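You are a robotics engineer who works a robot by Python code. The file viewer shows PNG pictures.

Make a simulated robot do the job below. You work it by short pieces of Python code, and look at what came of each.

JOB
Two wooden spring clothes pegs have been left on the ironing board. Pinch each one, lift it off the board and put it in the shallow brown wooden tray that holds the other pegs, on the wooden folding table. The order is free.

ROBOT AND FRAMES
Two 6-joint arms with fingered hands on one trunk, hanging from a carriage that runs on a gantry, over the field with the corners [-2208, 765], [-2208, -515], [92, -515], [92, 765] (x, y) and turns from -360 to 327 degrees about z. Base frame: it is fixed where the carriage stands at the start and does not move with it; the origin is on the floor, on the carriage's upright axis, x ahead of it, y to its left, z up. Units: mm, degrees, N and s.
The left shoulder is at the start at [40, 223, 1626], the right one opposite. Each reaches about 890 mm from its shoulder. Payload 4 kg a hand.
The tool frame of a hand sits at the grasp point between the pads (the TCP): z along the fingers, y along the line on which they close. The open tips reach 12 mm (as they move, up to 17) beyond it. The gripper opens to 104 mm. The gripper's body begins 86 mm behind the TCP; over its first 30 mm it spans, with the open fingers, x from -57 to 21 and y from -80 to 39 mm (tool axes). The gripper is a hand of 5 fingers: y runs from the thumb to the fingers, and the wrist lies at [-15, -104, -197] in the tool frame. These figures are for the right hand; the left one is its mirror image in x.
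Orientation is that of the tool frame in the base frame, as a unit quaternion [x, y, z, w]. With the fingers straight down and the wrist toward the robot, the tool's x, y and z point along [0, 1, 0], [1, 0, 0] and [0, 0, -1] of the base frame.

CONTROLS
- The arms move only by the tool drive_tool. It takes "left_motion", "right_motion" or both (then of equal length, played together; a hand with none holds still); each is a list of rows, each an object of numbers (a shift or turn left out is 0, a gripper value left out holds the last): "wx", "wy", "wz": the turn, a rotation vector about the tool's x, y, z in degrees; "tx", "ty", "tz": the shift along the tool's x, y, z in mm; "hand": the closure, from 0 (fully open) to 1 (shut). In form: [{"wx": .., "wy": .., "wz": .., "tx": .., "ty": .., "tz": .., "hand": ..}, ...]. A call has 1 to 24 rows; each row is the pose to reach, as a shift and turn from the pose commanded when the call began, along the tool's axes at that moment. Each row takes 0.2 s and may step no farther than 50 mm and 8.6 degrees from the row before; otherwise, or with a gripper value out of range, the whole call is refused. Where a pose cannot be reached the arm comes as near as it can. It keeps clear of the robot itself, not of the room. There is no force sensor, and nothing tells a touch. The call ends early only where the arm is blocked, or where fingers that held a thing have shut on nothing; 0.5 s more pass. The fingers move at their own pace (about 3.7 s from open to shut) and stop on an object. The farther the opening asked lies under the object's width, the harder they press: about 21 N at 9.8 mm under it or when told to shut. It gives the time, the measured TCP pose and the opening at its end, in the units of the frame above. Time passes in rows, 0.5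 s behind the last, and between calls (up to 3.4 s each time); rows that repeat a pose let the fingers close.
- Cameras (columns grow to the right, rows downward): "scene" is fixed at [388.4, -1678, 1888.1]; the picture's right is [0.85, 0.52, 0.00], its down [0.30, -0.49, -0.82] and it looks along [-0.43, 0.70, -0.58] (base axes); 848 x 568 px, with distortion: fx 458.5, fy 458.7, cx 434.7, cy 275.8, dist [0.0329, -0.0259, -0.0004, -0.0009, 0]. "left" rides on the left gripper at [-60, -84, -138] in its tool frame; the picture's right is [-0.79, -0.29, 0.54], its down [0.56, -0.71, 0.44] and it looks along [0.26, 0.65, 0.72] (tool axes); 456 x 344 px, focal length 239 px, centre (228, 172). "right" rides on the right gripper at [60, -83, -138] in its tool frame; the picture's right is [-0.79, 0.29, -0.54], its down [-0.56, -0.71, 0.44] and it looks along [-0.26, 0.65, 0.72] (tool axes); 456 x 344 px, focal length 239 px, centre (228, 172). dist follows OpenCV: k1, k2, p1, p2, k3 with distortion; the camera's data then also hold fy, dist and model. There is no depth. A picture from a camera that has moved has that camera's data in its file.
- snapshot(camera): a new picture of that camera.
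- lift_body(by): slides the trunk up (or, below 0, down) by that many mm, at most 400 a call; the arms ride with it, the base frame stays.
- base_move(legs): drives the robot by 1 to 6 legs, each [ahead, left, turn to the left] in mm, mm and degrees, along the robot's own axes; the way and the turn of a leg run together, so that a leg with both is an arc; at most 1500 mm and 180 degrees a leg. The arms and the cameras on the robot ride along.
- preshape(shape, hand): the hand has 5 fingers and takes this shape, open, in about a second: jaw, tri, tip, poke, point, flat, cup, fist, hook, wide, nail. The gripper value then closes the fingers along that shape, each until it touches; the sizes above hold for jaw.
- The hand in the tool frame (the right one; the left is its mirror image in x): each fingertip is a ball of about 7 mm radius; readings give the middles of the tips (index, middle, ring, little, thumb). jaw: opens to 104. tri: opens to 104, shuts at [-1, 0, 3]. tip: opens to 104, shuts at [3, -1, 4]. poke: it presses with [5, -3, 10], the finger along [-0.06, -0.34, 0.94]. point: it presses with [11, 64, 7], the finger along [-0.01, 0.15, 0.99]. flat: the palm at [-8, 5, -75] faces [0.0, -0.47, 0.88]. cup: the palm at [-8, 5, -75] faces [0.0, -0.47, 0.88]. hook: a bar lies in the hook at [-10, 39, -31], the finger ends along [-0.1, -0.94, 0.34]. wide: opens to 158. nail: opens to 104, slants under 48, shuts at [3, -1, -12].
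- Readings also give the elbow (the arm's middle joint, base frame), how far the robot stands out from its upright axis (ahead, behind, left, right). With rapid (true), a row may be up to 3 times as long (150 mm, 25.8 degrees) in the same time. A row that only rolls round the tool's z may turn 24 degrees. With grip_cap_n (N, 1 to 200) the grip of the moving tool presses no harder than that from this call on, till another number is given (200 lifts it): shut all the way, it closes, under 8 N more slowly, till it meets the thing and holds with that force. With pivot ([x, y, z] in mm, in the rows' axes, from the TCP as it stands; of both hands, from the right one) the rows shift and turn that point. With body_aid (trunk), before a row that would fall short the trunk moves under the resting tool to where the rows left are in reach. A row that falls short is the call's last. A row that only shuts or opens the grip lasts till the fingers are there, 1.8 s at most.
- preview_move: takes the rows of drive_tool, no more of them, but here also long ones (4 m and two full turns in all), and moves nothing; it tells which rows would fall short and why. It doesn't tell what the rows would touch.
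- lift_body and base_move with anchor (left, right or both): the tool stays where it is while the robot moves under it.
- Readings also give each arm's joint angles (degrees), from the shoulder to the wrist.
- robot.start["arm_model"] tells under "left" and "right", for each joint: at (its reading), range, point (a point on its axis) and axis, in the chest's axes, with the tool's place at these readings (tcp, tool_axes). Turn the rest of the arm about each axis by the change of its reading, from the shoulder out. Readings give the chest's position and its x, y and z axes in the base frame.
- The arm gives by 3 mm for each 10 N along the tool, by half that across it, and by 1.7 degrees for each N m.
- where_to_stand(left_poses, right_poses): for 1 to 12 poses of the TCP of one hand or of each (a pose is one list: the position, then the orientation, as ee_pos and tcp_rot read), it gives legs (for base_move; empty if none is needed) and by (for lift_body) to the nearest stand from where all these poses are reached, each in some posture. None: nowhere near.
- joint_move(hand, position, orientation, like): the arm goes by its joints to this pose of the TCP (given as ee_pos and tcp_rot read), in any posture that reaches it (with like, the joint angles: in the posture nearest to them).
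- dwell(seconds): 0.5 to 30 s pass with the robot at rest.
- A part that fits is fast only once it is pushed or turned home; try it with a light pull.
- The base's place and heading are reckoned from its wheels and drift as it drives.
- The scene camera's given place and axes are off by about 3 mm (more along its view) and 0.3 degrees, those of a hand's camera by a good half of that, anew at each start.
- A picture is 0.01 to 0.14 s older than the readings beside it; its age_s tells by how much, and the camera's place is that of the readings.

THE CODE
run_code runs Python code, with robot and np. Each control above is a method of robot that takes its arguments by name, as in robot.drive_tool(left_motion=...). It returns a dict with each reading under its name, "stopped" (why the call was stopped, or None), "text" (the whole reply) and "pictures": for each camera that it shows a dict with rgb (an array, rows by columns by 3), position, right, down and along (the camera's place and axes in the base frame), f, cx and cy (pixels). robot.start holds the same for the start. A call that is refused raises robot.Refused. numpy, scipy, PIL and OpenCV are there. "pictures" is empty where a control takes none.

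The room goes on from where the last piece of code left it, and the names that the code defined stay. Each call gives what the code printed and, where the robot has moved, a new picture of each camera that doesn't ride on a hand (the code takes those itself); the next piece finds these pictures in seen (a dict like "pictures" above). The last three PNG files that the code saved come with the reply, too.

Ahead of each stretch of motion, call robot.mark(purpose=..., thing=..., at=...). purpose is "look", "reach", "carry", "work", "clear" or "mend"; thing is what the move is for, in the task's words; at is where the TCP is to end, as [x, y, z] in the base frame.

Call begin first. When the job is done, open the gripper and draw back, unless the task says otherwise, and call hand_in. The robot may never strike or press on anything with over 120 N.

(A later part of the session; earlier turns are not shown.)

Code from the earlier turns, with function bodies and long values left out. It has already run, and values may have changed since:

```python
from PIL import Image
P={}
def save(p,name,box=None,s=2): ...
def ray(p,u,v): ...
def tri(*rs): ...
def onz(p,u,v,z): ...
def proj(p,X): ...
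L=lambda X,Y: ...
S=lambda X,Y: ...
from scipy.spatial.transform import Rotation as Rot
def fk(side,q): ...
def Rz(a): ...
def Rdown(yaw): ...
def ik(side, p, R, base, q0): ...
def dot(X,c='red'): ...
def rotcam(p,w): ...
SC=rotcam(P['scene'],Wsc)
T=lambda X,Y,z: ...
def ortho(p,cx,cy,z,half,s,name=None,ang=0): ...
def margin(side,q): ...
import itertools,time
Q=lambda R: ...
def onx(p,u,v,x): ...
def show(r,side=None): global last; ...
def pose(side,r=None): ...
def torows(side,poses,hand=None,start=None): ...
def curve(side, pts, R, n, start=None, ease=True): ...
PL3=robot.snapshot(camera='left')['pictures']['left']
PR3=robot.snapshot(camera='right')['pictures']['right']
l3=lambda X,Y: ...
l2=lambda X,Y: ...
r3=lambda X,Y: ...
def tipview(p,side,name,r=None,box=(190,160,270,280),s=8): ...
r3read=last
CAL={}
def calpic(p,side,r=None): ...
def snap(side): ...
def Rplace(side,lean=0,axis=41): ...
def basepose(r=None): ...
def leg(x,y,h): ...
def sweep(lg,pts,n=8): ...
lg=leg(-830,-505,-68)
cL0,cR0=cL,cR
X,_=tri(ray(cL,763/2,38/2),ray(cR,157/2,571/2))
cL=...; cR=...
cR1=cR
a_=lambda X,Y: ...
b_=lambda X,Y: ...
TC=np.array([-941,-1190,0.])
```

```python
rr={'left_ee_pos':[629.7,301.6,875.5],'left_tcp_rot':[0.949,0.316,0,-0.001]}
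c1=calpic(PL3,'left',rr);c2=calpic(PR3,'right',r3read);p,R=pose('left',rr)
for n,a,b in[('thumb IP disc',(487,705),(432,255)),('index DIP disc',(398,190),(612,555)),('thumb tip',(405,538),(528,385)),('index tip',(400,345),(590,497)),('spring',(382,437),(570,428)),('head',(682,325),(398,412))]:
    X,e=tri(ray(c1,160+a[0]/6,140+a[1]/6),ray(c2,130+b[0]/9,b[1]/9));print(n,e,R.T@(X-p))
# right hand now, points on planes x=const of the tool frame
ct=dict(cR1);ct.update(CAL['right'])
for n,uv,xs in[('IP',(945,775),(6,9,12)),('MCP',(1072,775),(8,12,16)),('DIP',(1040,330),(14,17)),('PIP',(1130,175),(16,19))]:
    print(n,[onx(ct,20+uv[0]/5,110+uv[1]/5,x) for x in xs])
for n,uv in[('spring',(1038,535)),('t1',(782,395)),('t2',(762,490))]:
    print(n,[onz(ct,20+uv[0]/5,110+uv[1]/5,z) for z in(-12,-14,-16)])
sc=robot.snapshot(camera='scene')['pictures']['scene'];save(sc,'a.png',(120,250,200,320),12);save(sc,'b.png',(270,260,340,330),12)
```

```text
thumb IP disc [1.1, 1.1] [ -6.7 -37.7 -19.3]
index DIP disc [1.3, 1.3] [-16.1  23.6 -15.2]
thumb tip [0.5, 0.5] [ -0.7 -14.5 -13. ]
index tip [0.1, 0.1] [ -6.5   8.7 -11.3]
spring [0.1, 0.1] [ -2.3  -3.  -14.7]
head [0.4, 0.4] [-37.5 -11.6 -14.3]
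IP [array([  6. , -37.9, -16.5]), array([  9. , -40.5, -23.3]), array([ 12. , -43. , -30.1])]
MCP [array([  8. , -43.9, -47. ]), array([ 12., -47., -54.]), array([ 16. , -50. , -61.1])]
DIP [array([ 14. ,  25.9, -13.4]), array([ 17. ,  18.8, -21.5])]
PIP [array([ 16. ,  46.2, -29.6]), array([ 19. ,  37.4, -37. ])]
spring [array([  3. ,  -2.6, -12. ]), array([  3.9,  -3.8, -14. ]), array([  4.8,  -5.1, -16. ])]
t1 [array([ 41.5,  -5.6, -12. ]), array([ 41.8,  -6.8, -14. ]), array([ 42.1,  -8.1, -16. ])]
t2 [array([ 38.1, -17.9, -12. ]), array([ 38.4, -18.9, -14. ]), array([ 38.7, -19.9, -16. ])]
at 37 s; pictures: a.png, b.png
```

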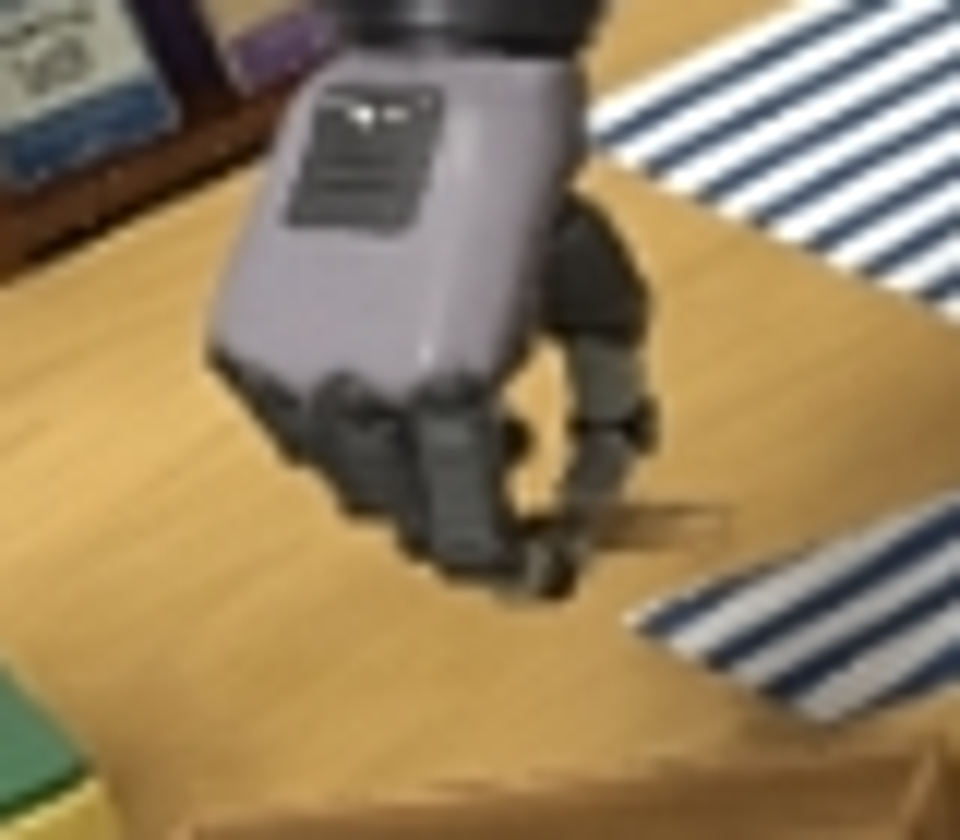

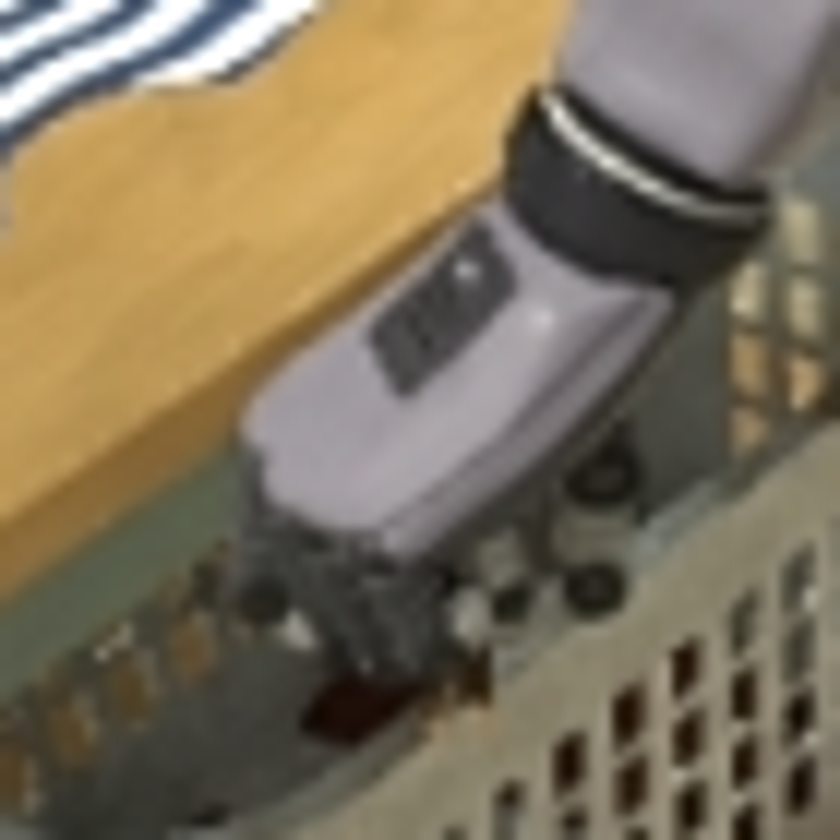

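```python
from scipy.optimize import minimize
RT=Rz(41)
def fingers(side,op=0):
    m=np.array([1 if side=='right' else -1,1,1])
    th=[([0.8,-15-3*op,-13.3],7.3),([-2,-38-2.5*op,-19.5],9.5),([0,-47-op,-54],12)]
    ix=[([7.1,8.3+7.5*op,-11.8],7.3),([8.5,24+7*op,-15.2-2*op],8),([9.5,39+4*op,-35-3*op],9.5)]
    o=[]
    for ch in(th,ix):
        for (a,ra),(b,rb) in zip(ch,ch[1:]):
            for t in np.linspace(0,1,6): o.append(np.r_[(np.array(a)*(1-t)+np.array(b)*t)*m,ra*(1-t)+rb*t])
    o+= [np.r_[np.array([2,-38-2.5*op,-19.5])*m,8.5],np.r_[np.array([12,24+7*op,-15.2-2*op])*m,7.5]]
    return np.array(o)
def boxd(Pts,lo,hi):
    d=np.maximum(np.array(lo)-Pts,Pts-np.array(hi));return np.linalg.norm(np.maximum(d,0),axis=1)+np.minimum(d.max(1),0)
boxes=[([-105,92,-5],[102,99,29.5]),([95,-99,-5],[102,99,29.5]),([-105,-99,-5],[-95,99,29.5])]
boxes+=[([6,v-6.5,0],[80,v+9,9]) for v in(39.5,12,-15.3)]+[([-84,v-6.5,0],[-8,v+9,9]) for v in(66.8,12,-15.3)]
PEG={'right':(np.array([4,-3.8,-10.]),-14.5),'left':(np.array([-3,-3.8,-10.]),13.)}
def state(side,x):
    u,v,h,lean,tilt,yaw=x
    c,ang=PEG[side]
    R=Rz(yaw)@Rot.from_euler('y',tilt,degrees=True).as_matrix()@Rot.from_euler('x',lean,degrees=True).as_matrix()@Rdown(-90+ang)
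    p=np.array([u,v,h])-R@c
    cor=np.array([[a,b,d] for a in(-37,0,37) for b in(-7,7) for d in(-4.5,4.5)])@Rz(ang).T+c
    return p,R,cor@R.T+p
def clear(side,x):
    p,R,cor=state(side,x);Fg=np.vstack([fingers(side,0),fingers(side,1)]);W=Fg[:,:3]@R.T+p
    flat=cor.copy();flat[:,2]=4
    return np.array([(boxd(W,*b)-Fg[:,3]).min() for b in boxes]),np.array([boxd(flat,*b).min() for b in boxes]),cor[:,2].min()
for side,u0,v0 in(('right',44,62),('left',-45,37)):
  for tilt in(0,10,20,25):
    tilt*=1 if side=='right' else -1
    X=lambda y:[u0,y[0],y[1],y[2],tilt,0]
    s=minimize(lambda y:y[1],[v0,25,10],constraints=dict(type='ineq',fun=lambda y:np.r_[clear(side,X(y))[0]-2,clear(side,X(y))[1]-5,clear(side,X(y))[2]]),method='SLSQP')
    print(side,tilt,s.x,clear(side,X(s.x)))
```

```text
right 0 [61.6 22.9 18.1] (array([  2. ,  37.3, 123.2,   2. ,   3.1,  20. ,  46.8,  40.7,  45. ]), array([ 22.4,  14. , 102. ,   5. ,  32.5,  59.8,  15. ,  35.8,  61.7]), np.float64(16.425272123085183))
right 10 [61.6 23.  18.9] (array([  2. ,  33.7, 125.3,   2. ,   3. ,  20.2,  46.1,  40.4,  46.7]), array([ 22.3,  13.4, 101.4,   5. ,  32.5,  59.8,  14.9,  36.2,  61.9]), np.float64(10.169566744982092))
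right 20 [61.6 23.5 20. ] (array([  2. ,  30.2, 125.1,   2. ,   3.2,  20.3,  45.4,  39.8,  47.7]), array([ 22.3,  14. , 102. ,   5. ,  32.5,  59.8,  15.4,  37.1,  62.4]), np.float64(4.597362144657524))
right 25 [61.6 23.8 21. ] (array([  2. ,  28.4, 124.6,   2. ,   3.3,  20.1,  45. ,  39.4,  47.9]), array([ 22.2,  14.6, 102.6,   5. ,  32.5,  59.8,  16. ,  37.7,  62.8]), np.float64(2.0905421308148195))
left 0 [37.  15.1 -4.1] (array([  4.6, 127.3,  34.2,  44.8,  43.1,  43.8,   2. ,   2. ,  10. ]), array([ 47.7, 103. ,  13. ,  14. ,  16.5,  38.6,  16. ,   8.7,  36. ]), np.float64(10.091072815700262))
left -10 [37.2 15.3 -3.5] (array([  4.3, 131.2,  30.5,  45.3,  44.5,  45.4,   2. ,   2. ,   9.8]), array([ 47.5, 102.7,  12.7,  13.7,  16.5,  38.8,  15.8,   9. ,  36.3]), np.float64(3.9809006672093803))
left -20 [37.  16.9 -0. ] (array([  6.7, 132.1,  25.8,  46.3,  44.8,  46.1,   4.5,   2.4,   8.6]), array([ 48. , 103.7,  13.7,  14.7,  17.2,  39.2,  16.3,   9. ,  36.3]), np.float64(-8.79436067080519e-07))
left -25 [37.  19.7 -0. ] (array([  7.1, 132.8,  24.1,  47.1,  45.6,  47.5,   6.9,   5. ,  10.9]), array([ 48. , 104.6,  14.6,  15.6,  18. ,  39.5,  16.3,   9. ,  36.3]), np.float64(-2.1045676101394406e-05))
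at 37 s; pictures: none, as the robot has not moved
```

```python
ZF=850.5
def world(side,x):
    p,R,_=state(side,x);return TC+RT@p+[0,0,ZF],RT@R
xR=[44,62.5,24,21,24,0]
pf,Rf=world('right',xR);print(pf,ik('right',pf,Rf,basepose(),last['right_joint angles']))
tg=pf+[0,0,14]
rows=torows('right',curve('right',[tg+[0,0,45],tg],Rf,8))
t=robot.preview_move(right_motion=rows)['text'];print(t[:100])
if t.startswith('every'):
    robot.mark(purpose='carry',thing='near clothes peg, into the wooden tray',at=pf.tolist())
    show(robot.drive_tool(right_motion=rows),'right')
    cR=snap('right');save(cR,'r.png',None,2.5)
    sc=robot.snapshot(camera='scene')['pictures']['scene'];save(sc,'a.png',(130,280,220,360),11)
```

```text
[ -956.  -1118.8   867.1] (array([ 14.2,  -3.9,   0. ,  72.1, -31.9, -62.7,  -0.8]), 0.0, array([-968.1, -727.4, 1085. ]))
every row is in reach
right fingertips at the last pose, as now bent (base frame): [[-941.0, -1125.0
stopped None t 38.9 base [-837.6, -511.7, -68.4] chest [-839.0, -510.7, 1410.3]
  right [-955.0, -1118.6, 879.6] yaw -71.1 z [-0.52, 0.02, -0.854] open 9.4 q [14.2, -4.1, 0.0, 74.6, -31.4, -64.8, -2.4] 
   tips [[7.1, 8.3, -12.0], [-10.0, -1.9, -56.6], [-26.1, -5.8, -64.1], [-42.8, -8.4, -69.5], [0.8, -15.0, -13.3]]
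at 39 s; pictures: scene, r.png, a.png
```

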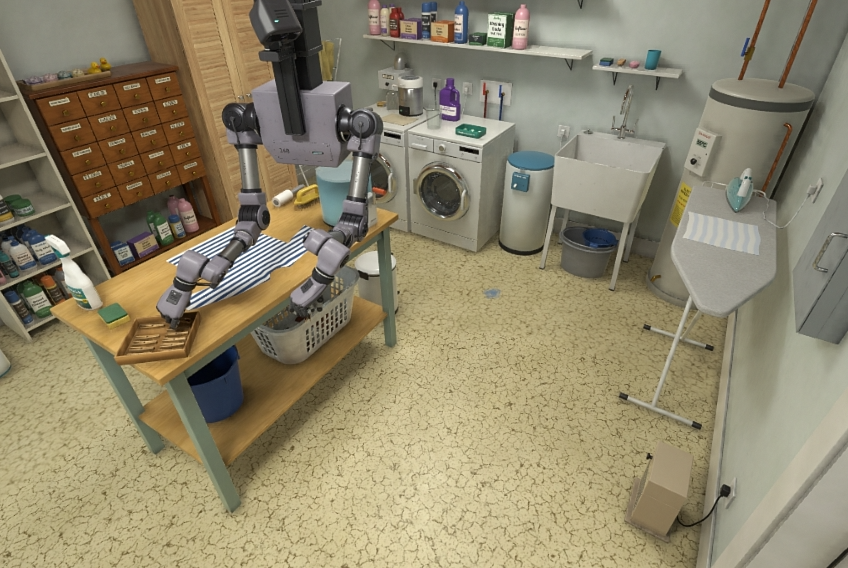

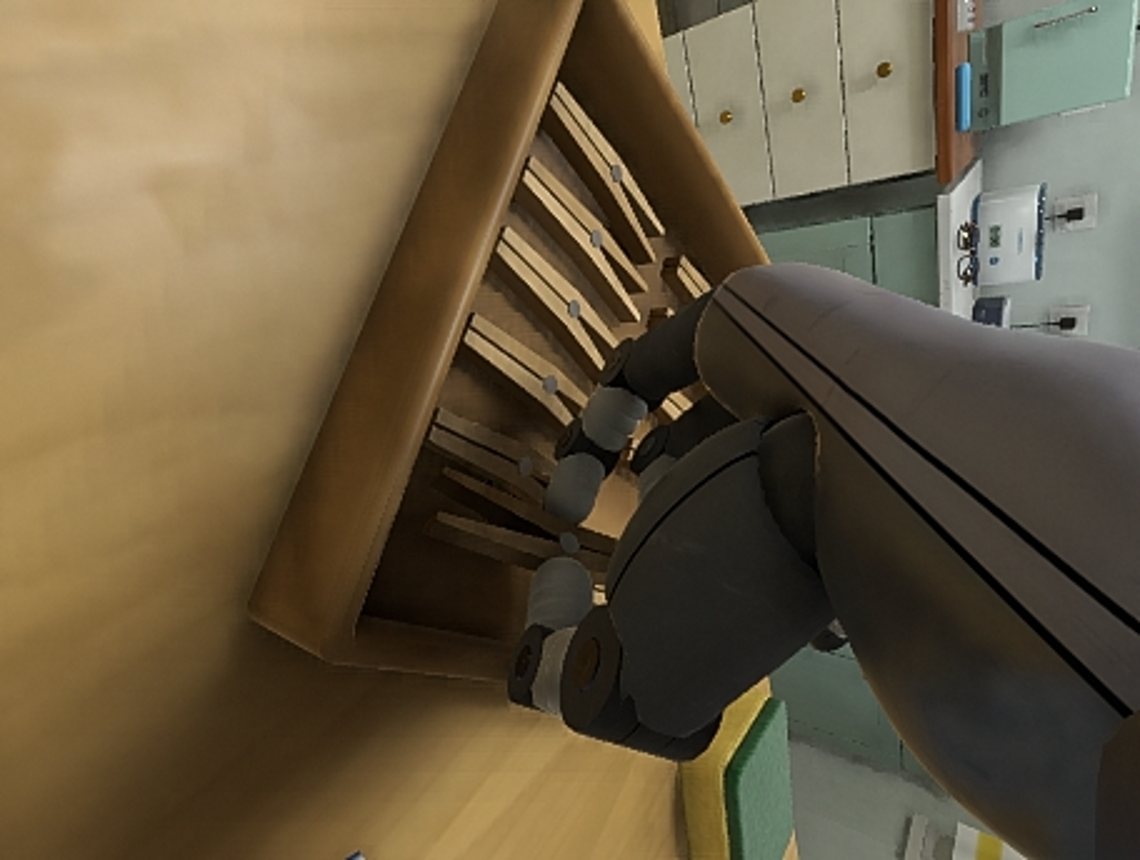

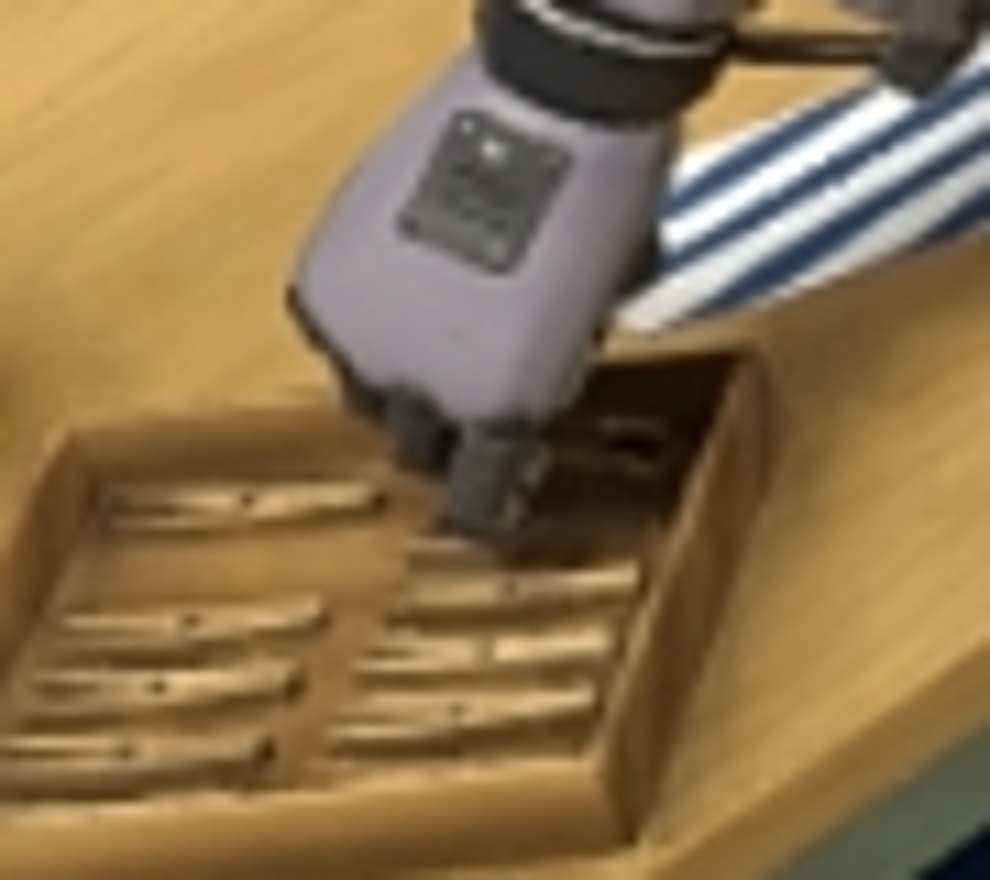

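```python
loc=lambda X:RT.T@(X-TC-[0,0,ZF])
for n,a,b,c in[('s5',(731,596),(402,541),(526,466)),('s4',(757,481),(432,447),(549,384)),('s3',(785,382),(458,363),(574,309)),('s2',(807,296),(482,285),(596,239)),('s1',(830,213),(504,213),(617,173)),('rim in',(403,775),(133,697),(356,622))]:
    X,e=tri(a_(*a),b_(*b),ray(cR,c[0]/2.5,c[1]/2.5));print(n,loc(X),e)
p,R=pose('right');print(loc(p+R@PEG['right'][0]))
```

```text
s5 [43.7 40.7 14.3] [0.7, 0.6, 0.1]
s4 [43.8 13.1 13.4] [0.9, 0.9, 0.5]
s3 [ 43.7 -13.7  14.1] [0.7, 0.6, 0.3]
s2 [ 43.7 -40.5  14. ] [1.0, 0.8, 0.3]
s1 [ 43.8 -67.8  14.5] [0.6, 0.4, 0.2]
rim in [94.1 91.6 30.2] [1.4, 0.4, 1.4]
[44.9 62.  36.6]
at 39 s; pictures: none, as the robot has not moved
```

```python
ZF=855.5;TC=TC+RT@[1,1,0]
boxes[0]=([-105,90.6,-5],[102,99,25]);boxes[1]=([93,-99,-5],[102,99,25]);boxes[2]=([-105,-99,-5],[-96,99,25])
xR=[43,64,22.3,19,24,0];print(clear('right',xR))
pf,Rf=world('right',xR)
ps=curve('right',[pf],Rf,3)+[(pf,Rf)]
show(robot.drive_tool(right_motion=torows('right',ps,[1,1,1,.82])),'right')
cR=snap('right');Image.fromarray(np.clip(cR['rgb']*1.8,0,255).astype(np.uint8)).crop((120,130,300,300)).resize((1080,1020),Image.BICUBIC).save('r.png')
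sc=robot.snapshot(camera='scene')['pictures']['scene'];save(sc,'a.png',(130,280,220,360),11)
```

```text
(array([  2.4,  28.9, 125.2,   1.4,   4.1,  21.8,  43.5,  39.1,  48.4]), array([ 18.5,  13.5, 102.5,   7.4,  34.9,  62.2,  14.6,  39.3,  64.8]), np.float64(1.281811146243891))
stopped None t 41.5 base [-837.6, -511.7, -68.4] chest [-839.0, -511.0, 1410.3]
  right [-958.1, -1117.2, 871.5] yaw -70.5 z [-0.511, -0.003, -0.86] open 18.6 q [12.9, -3.6, 0.0, 74.7, -31.0, -62.1, -1.7] 
   tips [[7.6, 13.8, -11.4], [-10.0, -1.9, -56.6], [-26.1, -5.8, -64.1], [-42.8, -8.4, -69.5], [-0.5, -20.0, -13.7]]
at 41 s; pictures: scene, r.png, a.png
```

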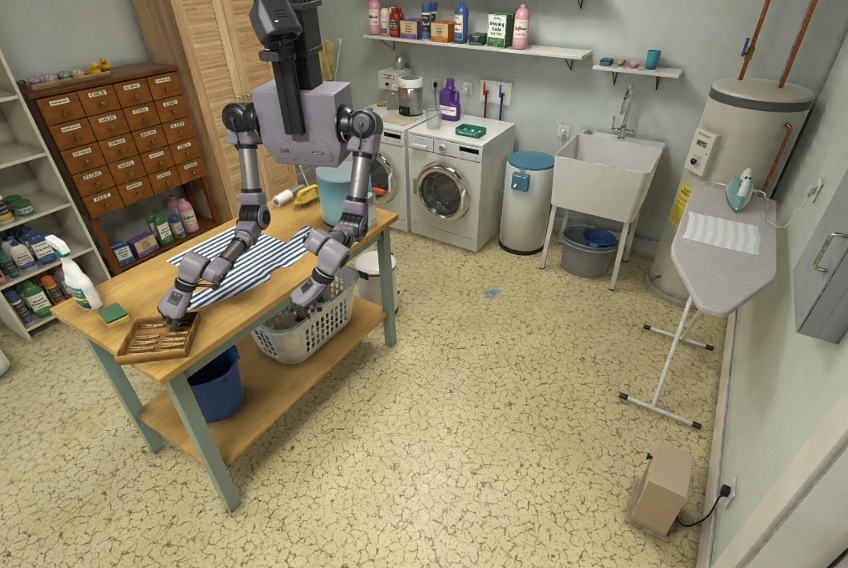

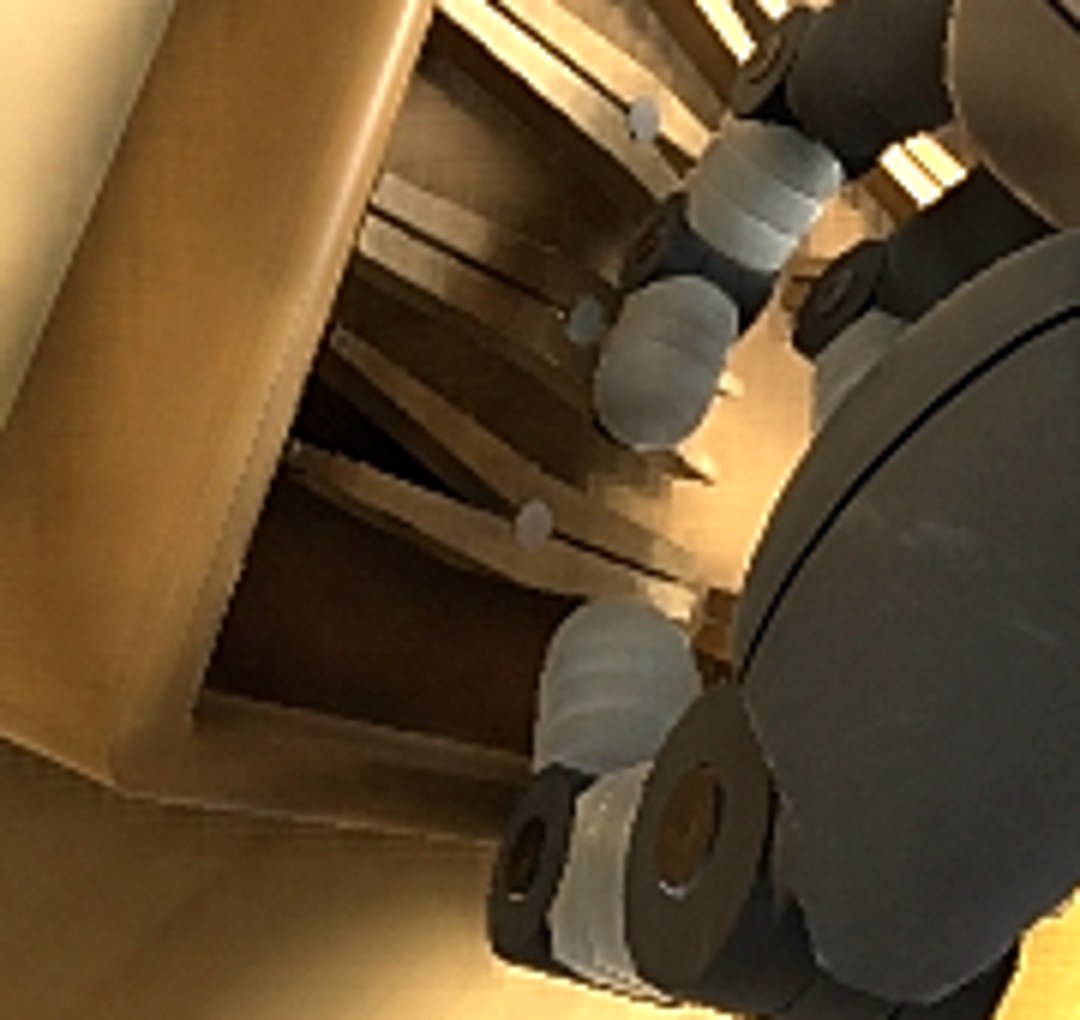

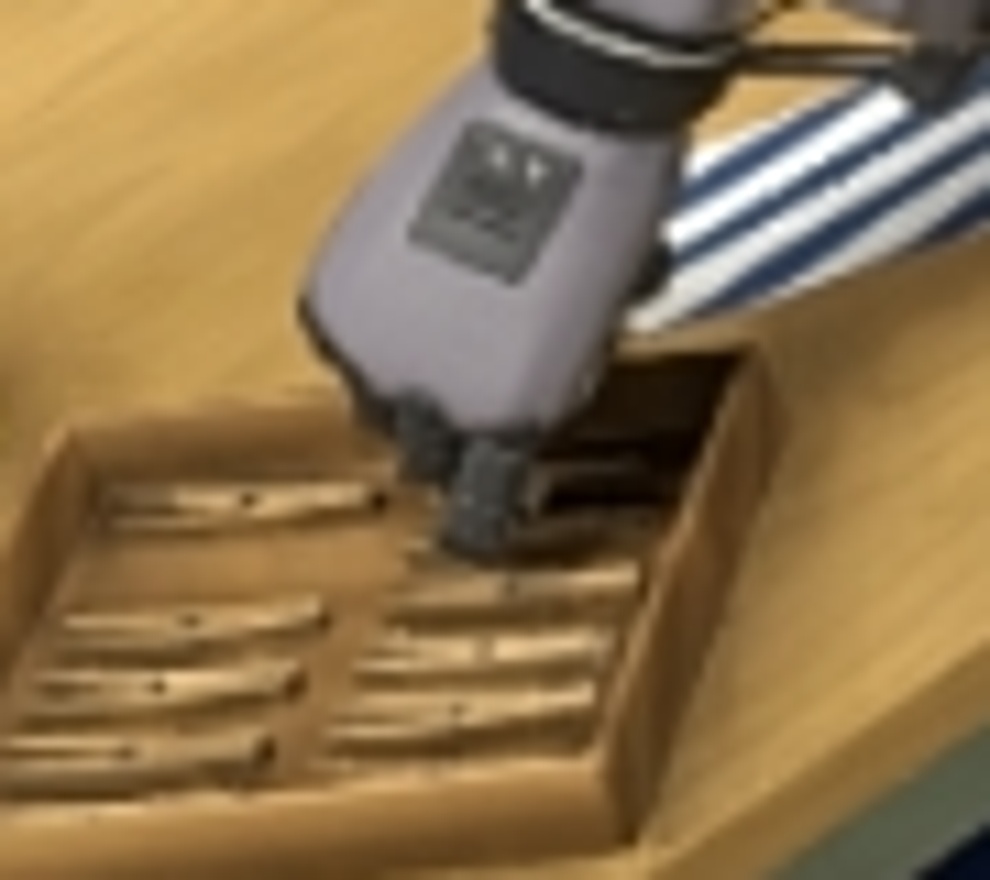

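```python
xL=[-46,37,16,0,-16,0];print(clear('left',xL))
pfL,RfL=world('left',xL);print(pfL)
for x,h in itertools.product((-1100,-1000,-920),(-125,-135,-145)):
    b=(x,-508,h,1410);print(b,*ik('left',pfL,RfL,b,[20,0,0,50,-30,-65,70]),ik('left',pfL+[0,0,90],RfL,b,[20,0,0,50,-30,-65,70])[:2])
print('bottle',onz(SC,90,303,850),[onz(SC,52,238,z) for z in(1080,1120)],'pot',onz(SC,345,217,850),[onz(SC,343,171,z) for z in(1040,1080)])
```

```text
(array([  6.3, 130.6,  29.8,  46.9,  45.5,  46.3,   3.8,   1.5,   8. ]), array([ 46.6, 102.2,  13.2,  15.2,  17.7,  39.4,  16.3,   9. ,  36.3]), np.float64(1.4757402030485975))
[ -993.1 -1188.9   862.9]
(-1100, -508, -125, 1410) [ 31.5   8.7   0.   39.7 -34.9 -83.1  86.5] 0.0 [-1014.3  -865.   1135.6] (array([ 28.6,  10.2,   0. ,  61.1, -33.5, -98.2,  75.5]), 0.0)
(-1100, -508, -135, 1410) [ 19.   18.9   0.   55.4 -22.6 -90.4  87.8] 0.0 [-986.8 -868.2 1112.1] (array([  16.9,   22.9,    0. ,   74. ,  -19.7, -105.5,   80.8]), 0.0)
(-1100, -508, -145, 1410) [  4.5  30.4   0.   67.5  -6.9 -95.5  95.4] 0.0 [-948.9 -887.1 1116.5] (array([   0.1,   38.9,    0. ,   86.1,    2. , -110.3,   95.3]), 0.0)
(-1000, -508, -125, 1410) [ 51.7   0.9   0.    2.8 -42.5 -73.8 102.4] 2.0 [-1001.5  -908.2  1220.4] (array([ 39.4,   0.9,   0. ,  44.3, -40.6, -96.3,  83.1]), 0.0)
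(-1000, -508, -135, 1410) [ 32.3  10.    0.   38.2 -31.5 -88.3  93. ] 0.0 [-974.6 -882.5 1139.8] (array([  29.1,   11.8,    0. ,   60.1,  -30.8, -104. ,   82.7]), 0.0)
(-1000, -508, -145, 1410) [ 19.4  20.4   0.   54.4 -18.7 -95.7  94.7] 0.0 [-947.  -889.5 1115.6] (array([  16.8,   24.7,    0. ,   73.3,  -15.8, -111.2,   88.6]), 0.0)
(-920, -508, -125, 1410) [ 53.3  -4.4   0.    2.6 -44.  -73.3 106.3] 27.2 [-949.9 -893.8 1229.2] (array([ 55.8,  -5. ,   0. ,  13. , -42.3, -88.6,  96.9]), 0.0)
(-920, -508, -135, 1410) [ 51.6   4.2   0.    3.6 -37.4 -77.1 105.7] 4.8 [-976.1 -915.1 1220.2] (array([  40.2,    4.8,    0. ,   42.8,  -36. , -100.4,   88.9]), 0.0)
(-920, -508, -145, 1410) [ 33.   13.6   0.   36.1 -26.1 -91.5  98.4] 0.0 [-948.2 -899.1 1145.9] (array([  28.9,   16.1,    0. ,   59.2,  -25.1, -108.4,   89.2]), 0.0)
bottle [-1327.2 -1207.6   850. ] [array([-1418.8, -1189. ,  1080. ]), array([-1329.3, -1213.2,  1120. ])] pot [-985.3 -230.6  850. ] [array([-1039.5,  -148.6,  1040. ]), array([-972.1, -220.8, 1080. ])]
at 41 s; pictures: none, as the robot has not moved
```

```python
T2=np.array([-1120,-505,0.]);h2=-127
bx,by,bh,bz=basepose();bb=np.array([bx,by,0])
D=Rz(bh-h2);hovL=bb+D@(pfL+[0,0,85]-T2);RhL=D@RfL
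tgR=bb+Rz(bh)@[430,-250,1000];p,R=pose('right')
n=22
psR=curve('right',[p+[0,0,110],tgR],Rdown(bh),12);psR+=[psR[-1]]*(n-12)
pl_,_=pose('left');psL=curve('left',[hovL],RhL,n)
rl,rr_=torows('left',psL),torows('right',psR)
print(hovL,tgR,max(np.degrees(Rot.from_matrix(a[1].T@b[1]).magnitude()) for a,b in zip(psL,psL[1:])))
t=robot.preview_move(left_motion=rl,right_motion=rr_)['text'];print(t[:200])
if t.startswith('every'):
    robot.mark(purpose='clear',thing='near clothes peg in the wooden tray',at=tgR.tolist())
    show(robot.drive_tool(left_motion=rl,right_motion=rr_));print(last['left_elbow'],last['right_elbow'])
    cL=snap('left');cR=snap('right');save(cL,'l.png');save(cR,'r.png')
```

```text
[-189.1 -758.9  947.9] [ -913.1 -1002.8  1000. ] 8.518337030442693
every row is in reach
left fingertips at the last pose, as now bent (base frame): [[-177.0, -764.0, 959.0], [-193.0, -766.0, 1006.0], [-201.0, -754.0, 1017.0], [-209.0, -742.0, 1026.0], [-203.0, -768.
stopped None t 46.9 base [-837.6, -511.7, -68.4] chest [-839.0, -510.8, 1410.3]
  left [-188.3, -758.4, 949.3] yaw 22.0 z [-0.043, 0.274, -0.961] open 9.0 q [25.0, 14.7, 0.0, 64.4, -29.3, -98.7, 75.8] 
   tips [[-6.9, 8.7, -11.8], [9.4, -3.5, -56.6], [26.6, -4.0, -64.9], [43.3, -7.9, -69.4], [0.0, -14.4, -12.5]]
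  right [-913.2, -1002.7, 998.9] yaw -68.6 z [0.005, -0.003, -1.0] open 19.2 q [-3.9, -5.9, 0.0, 124.8, -4.4, -83.4, -3.2] 
   tips [[7.4, 16.5, -12.5], [-10.0, -4.1, -47.1], [-26.2, -6.8, -54.8], [-41.7, -9.6, -61.3], [0.2, -16.9, -13.2]]
[-471.6, -590.1, 1121.4] [-995.3, -624.9, 1067.5]
at 47 s; pictures: scene, l.png, r.png
```

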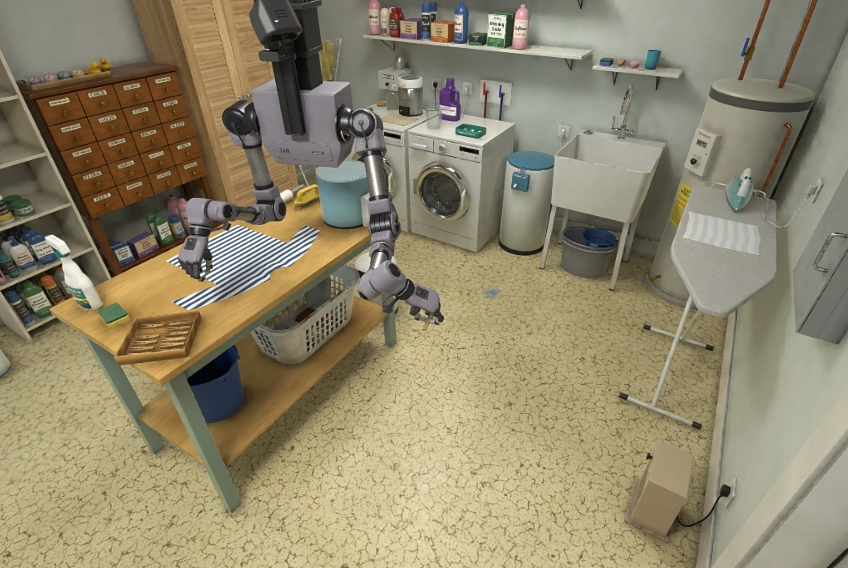

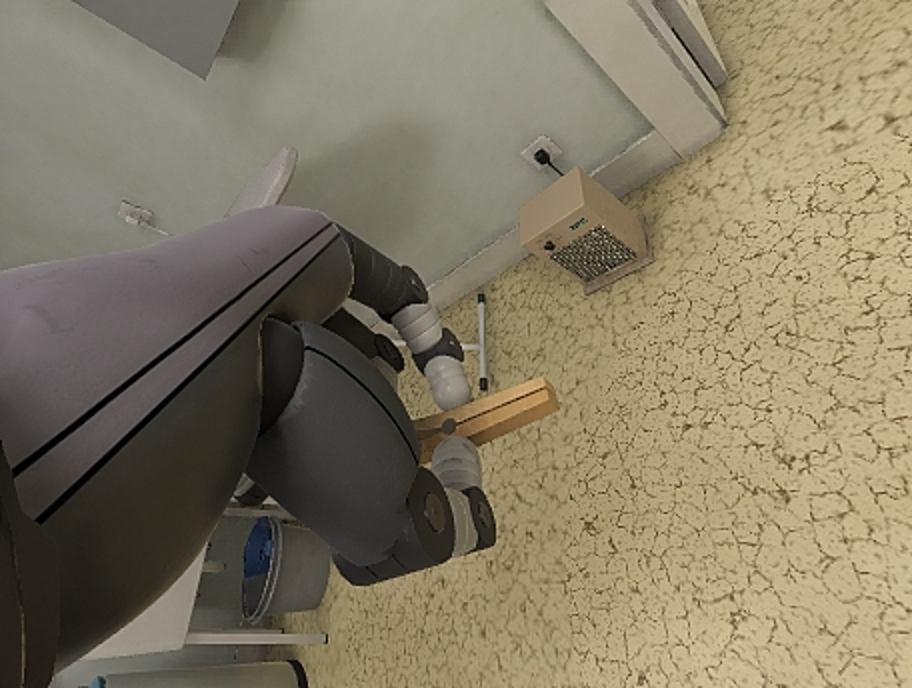

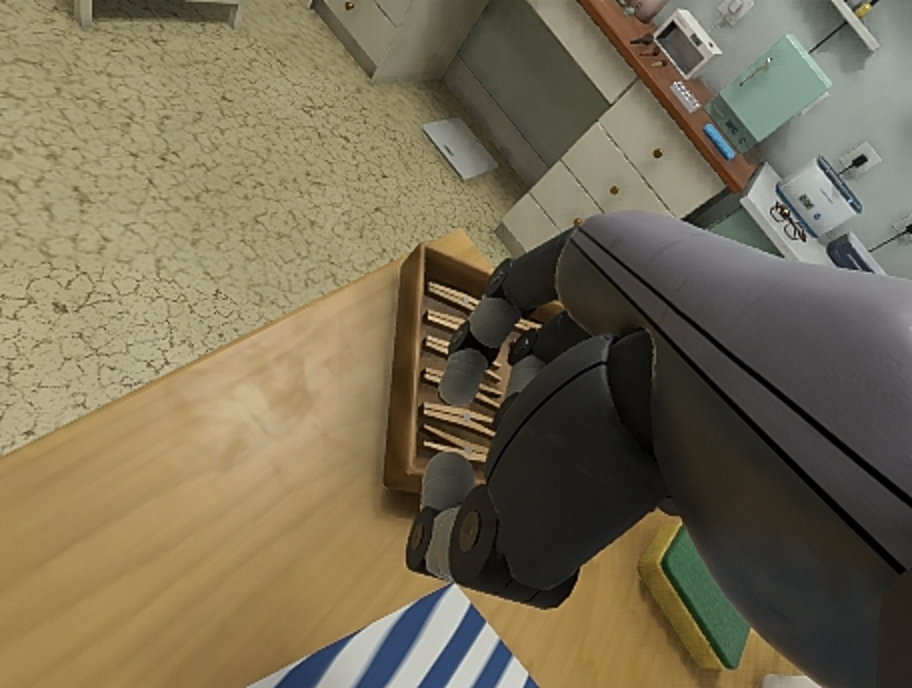

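```python
def legs_via(ws):
    b=basepose()[:3];L_=[];S_=[]
    for x,y,h in ws:
        th=h-b[2];v=Rz(-b[2]-th/2)@[x-b[0],y-b[1],0]/np.sinc(th/360);L_.append([float(v[0]),float(v[1]),float(th)])
        for t in np.linspace(0,1,11):
            c=np.array([b[0],b[1],0])+Rz(b[2]+th*t/2)@(v*t)*np.sinc(th*t/360);S_.append((c,b[2]+th*t))
        b=(x,y,h)
    return L_,S_
LG,SW=legs_via([(-978,-472,-98),(-1118,-503,-127)]);print(LG,'min y',min(s[0][1] for s in SW))
bx,by,bh,bz=basepose();bb=np.array([bx,by,0]);ok=True
for k in('left_ee_pos','right_ee_pos','left_elbow','right_elbow'):
    W=np.array([c+Rz(h-bh)@(np.array(last[k])-bb) for c,h in SW])
    dp=np.linalg.norm(W[:,:2]-[-990,-228],axis=1).min()-130;db=np.linalg.norm(W[:,:2]-[-1335,-1207],axis=1).min()-60
    print(k,W[-1],round(dp),round(db));ok&=min(dp,db)>130
if ok:
    robot.mark(purpose='carry',thing='far clothes peg, into the wooden tray',at=pfL.tolist())
    show(robot.base_move(legs=LG))
    cL=snap('left');save(cL,'l.png',None,2.5)
    ortho(cL,TC[0],TC[1],864.5,120,4,'a.png',ang=41)
```

```text
[[-55.60834216779408, -134.92140076580588, -29.605632732821036], [83.10014587983329, -118.74339832384001, -29.0]] min y -510.8
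left_ee_pos [ -990.4 -1187.4   949.3] 774 285
right_ee_pos [-1576.5  -695.9   998.9] 570 261
left_elbow [-994.3 -857.9 1121.4] 444 428
right_elbow [-1296.8  -429.   1067.5] 191 611
stopped None t 50.5 base [-1116.3, -500.1, -127.4] chest [-1117.6, -500.6, 1410.7]
  left [-993.3, -1184.7, 948.6] yaw -37.0 z [0.211, 0.18, -0.961] open 9.0 q [25.0, 14.7, 0.0, 64.5, -29.3, -98.7, 75.8] 
   tips [[-6.9, 8.7, -11.8], [9.4, -3.5, -56.6], [26.6, -4.0, -64.9], [43.3, -7.9, -69.4], [0.0, -14.4, -12.5]]
  right [-1576.7, -689.6, 1000.2] yaw -127.5 z [0.002, -0.007, -1.0] open 19.2 q [-4.0, -6.0, 0.0, 124.8, -4.4, -83.3, -3.3] 
   tips [[7.4, 16.5, -12.5], [-10.0, -4.1, -47.1], [-26.2, -6.8, -54.8], [-41.7, -9.6, -61.3], [0.2, -16.9, -13.2]]
at 51 s; pictures: scene, l.png, a.png
```

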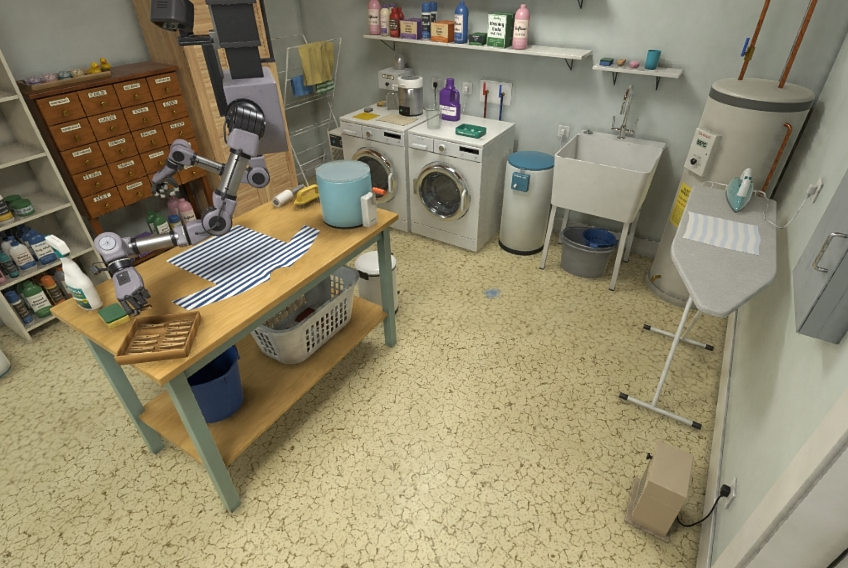

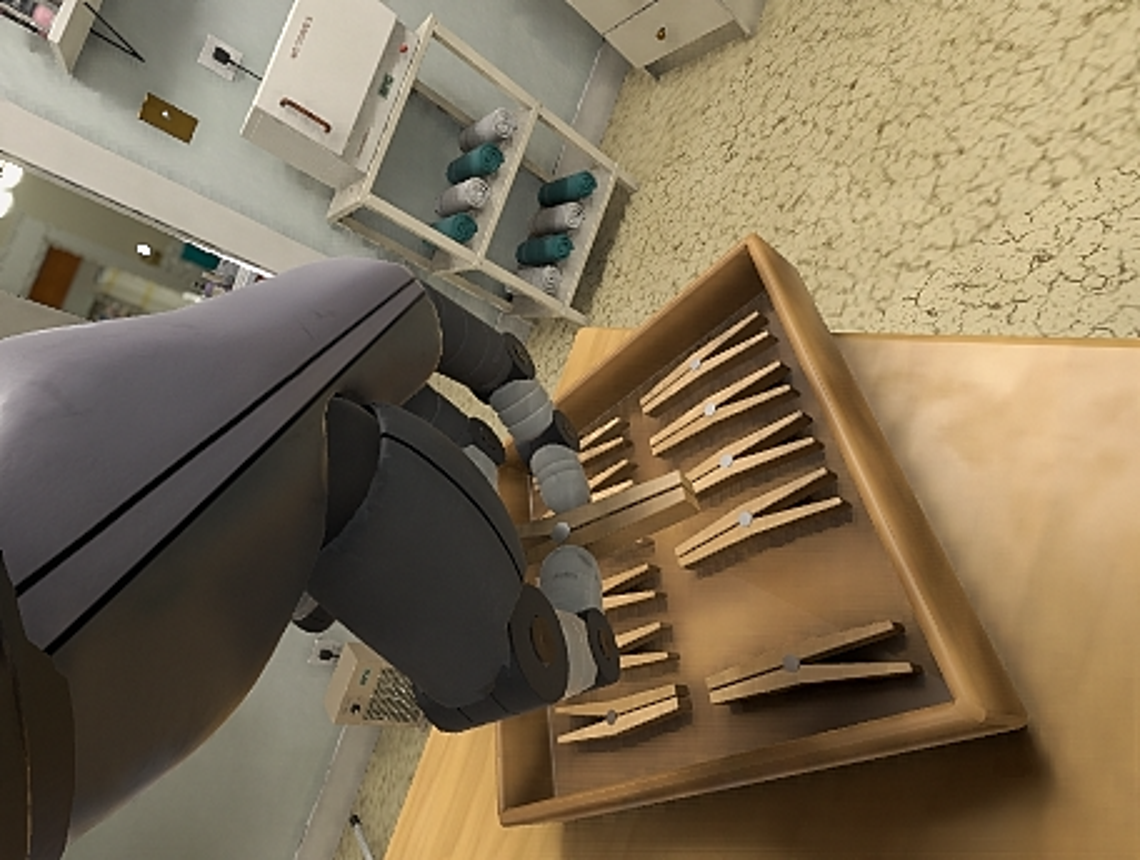

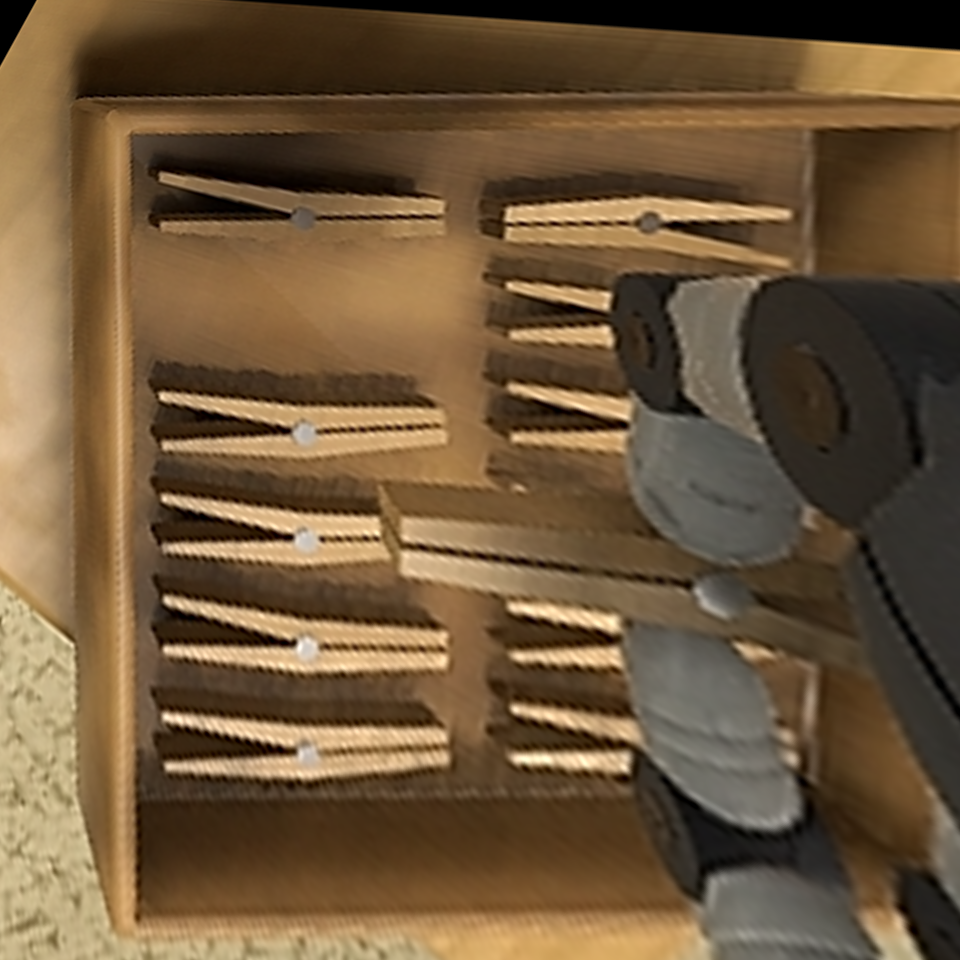

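```python
ct=dict(cL);ct.update(CAL['left']);cLh=cL
a=onz(ct,561/2.5,532/2.5,-14.7);b=onz(ct,683/2.5,486/2.5,-14.3);ang=np.degrees(np.arctan2(a[1]-b[1],a[0]-b[0]));print(a,b,ang)
PEG['left']=(np.array([a[0],a[1],-10.]),float(ang));ZF=854.7
xL=[-43,36.5,16,0,-16,0];pfL,RfL=world('left',xL);print(pfL)
ps=curve('left',[pfL+[0,0,35],pfL+[0,0,3]],RfL,7)+[(pfL,RfL)]*2
rows=torows('left',ps,[1]*8+[.83])
t=robot.preview_move(left_motion=rows)['text'];print(t[:100])
if t.startswith('every') and 5<ang<20:
    robot.mark(purpose='carry',thing='far clothes peg, into the wooden tray',at=pfL.tolist())
    show(robot.drive_tool(left_motion=rows),'left')
    cL=snap('left');Image.fromarray(np.clip(cL['rgb']*1.3,0,255).astype(np.uint8)).crop((156,80,376,300)).resize((1100,1100),Image.BICUBIC).save('l.png')
```

```text
[ -2.7  -3.3 -14.7] [-36.9 -11.2 -14.3] 13.031831440792615
[ -991.  -1187.3   862. ]
every row is in reach
left fingertips at the last pose, as now bent (base frame): [[-991.0, -1201.0,
stopped None t 53.3 base [-1116.6, -500.1, -127.5] chest [-1117.8, -500.6, 1410.7]
  left [-992.3, -1187.6, 863.3] yaw -36.5 z [0.212, 0.181, -0.96] open 17.1 q [28.3, 12.8, 0.0, 43.4, -31.0, -83.9, 85.5] 
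   tips [[-6.9, 15.4, -10.9], [10.3, -2.7, -54.8], [26.9, -6.5, -62.0], [42.1, -8.5, -68.2], [0.2, -18.4, -12.8]]
at 53 s; pictures: scene, l.png
```

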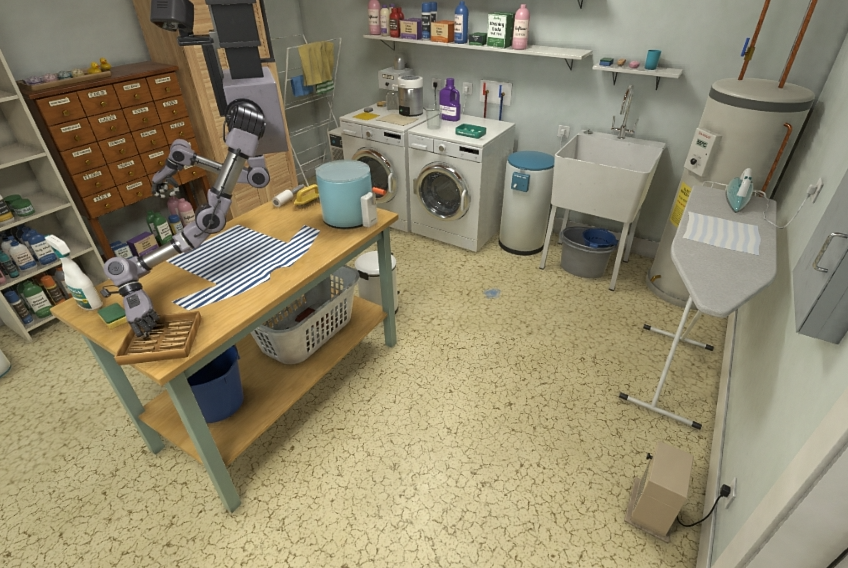

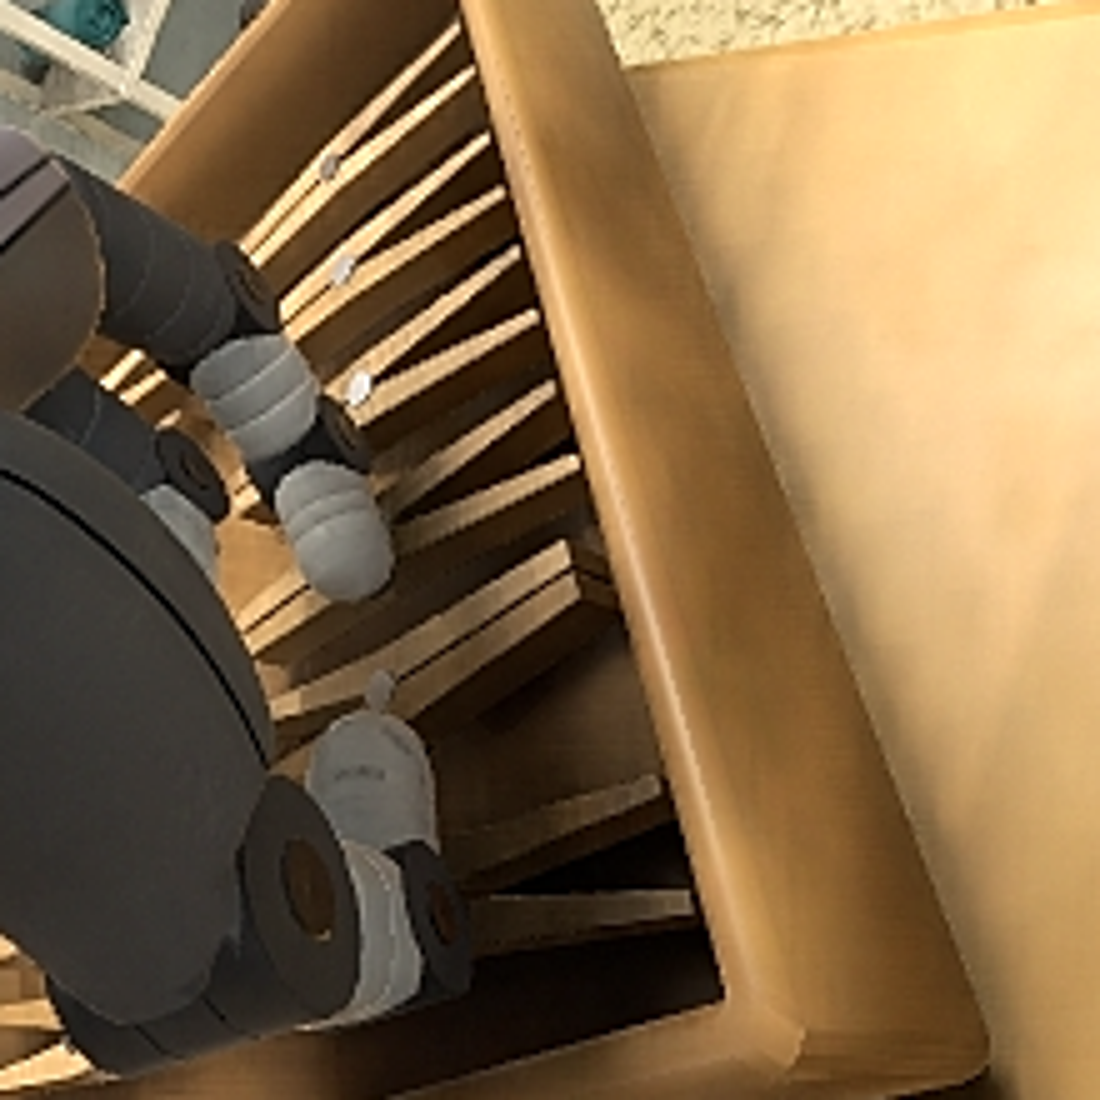

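```python
p,R=pose('left');tg=np.array([-985,-1120,1040.])
ps=[(p+[0,0,d],R) for d in(8,24)]
ps+=curve('left',[p+[0,0,150],tg],Rdown(-50),13,start=ps[-1],ease=False)
rl=torows('left',ps,[.83]*2+[0]*13);rr_=[dict(hand=0.0)]*15
t=robot.preview_move(left_motion=rl,right_motion=rr_)['text'];print(t[:100])
if t.startswith('every'):
    robot.mark(purpose='clear',thing='far clothes peg in the wooden tray',at=tg.tolist())
    show(robot.drive_tool(left_motion=rl,right_motion=rr_))
    cL=snap('left');save(cL,'l.png',None,2.5)
    sc=robot.snapshot(camera='scene')['pictures']['scene'];save(sc,'a.png',(40,230,260,400),5)
    Image.fromarray(np.clip(np.abs(sc['rgb'].astype(int)-P['scene']['rgb'].astype(int))*3,0,255).astype(np.uint8)).save('d.png')
```

```text
every row is in reach
left fingertips at the last pose, as now bent (base frame): [[-979.0, -1136.0,
stopped None t 56.8 base [-1116.6, -500.2, -127.5] chest [-1117.8, -500.7, 1410.7]
  left [-983.9, -1118.9, 1039.2] yaw -50.1 z [0.0, 0.0, -1.0] open 97.2 q [3.0, 25.6, 0.0, 112.6, -11.0, -106.9, 73.7] 
   tips [[-11.1, 55.3, 4.7], [9.8, -4.0, -47.5], [26.2, -6.9, -56.1], [42.7, -10.0, -61.5], [0.2, -59.0, 2.0]]
  right [-1577.1, -689.5, 1000.2] yaw -127.5 z [0.002, -0.007, -1.0] open 95.5 q [-4.0, -5.9, 0.0, 124.8, -4.4, -83.3, -3.3] 
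   tips [[10.7, 57.5, 3.4], [-10.0, -4.1, -47.1], [-26.2, -6.8, -54.8], [-41.7, -9.6, -61.3], [-0.5, -59.9, 1.1]]
at 58 s; pictures: scene, l.png, a.png, d.png
```

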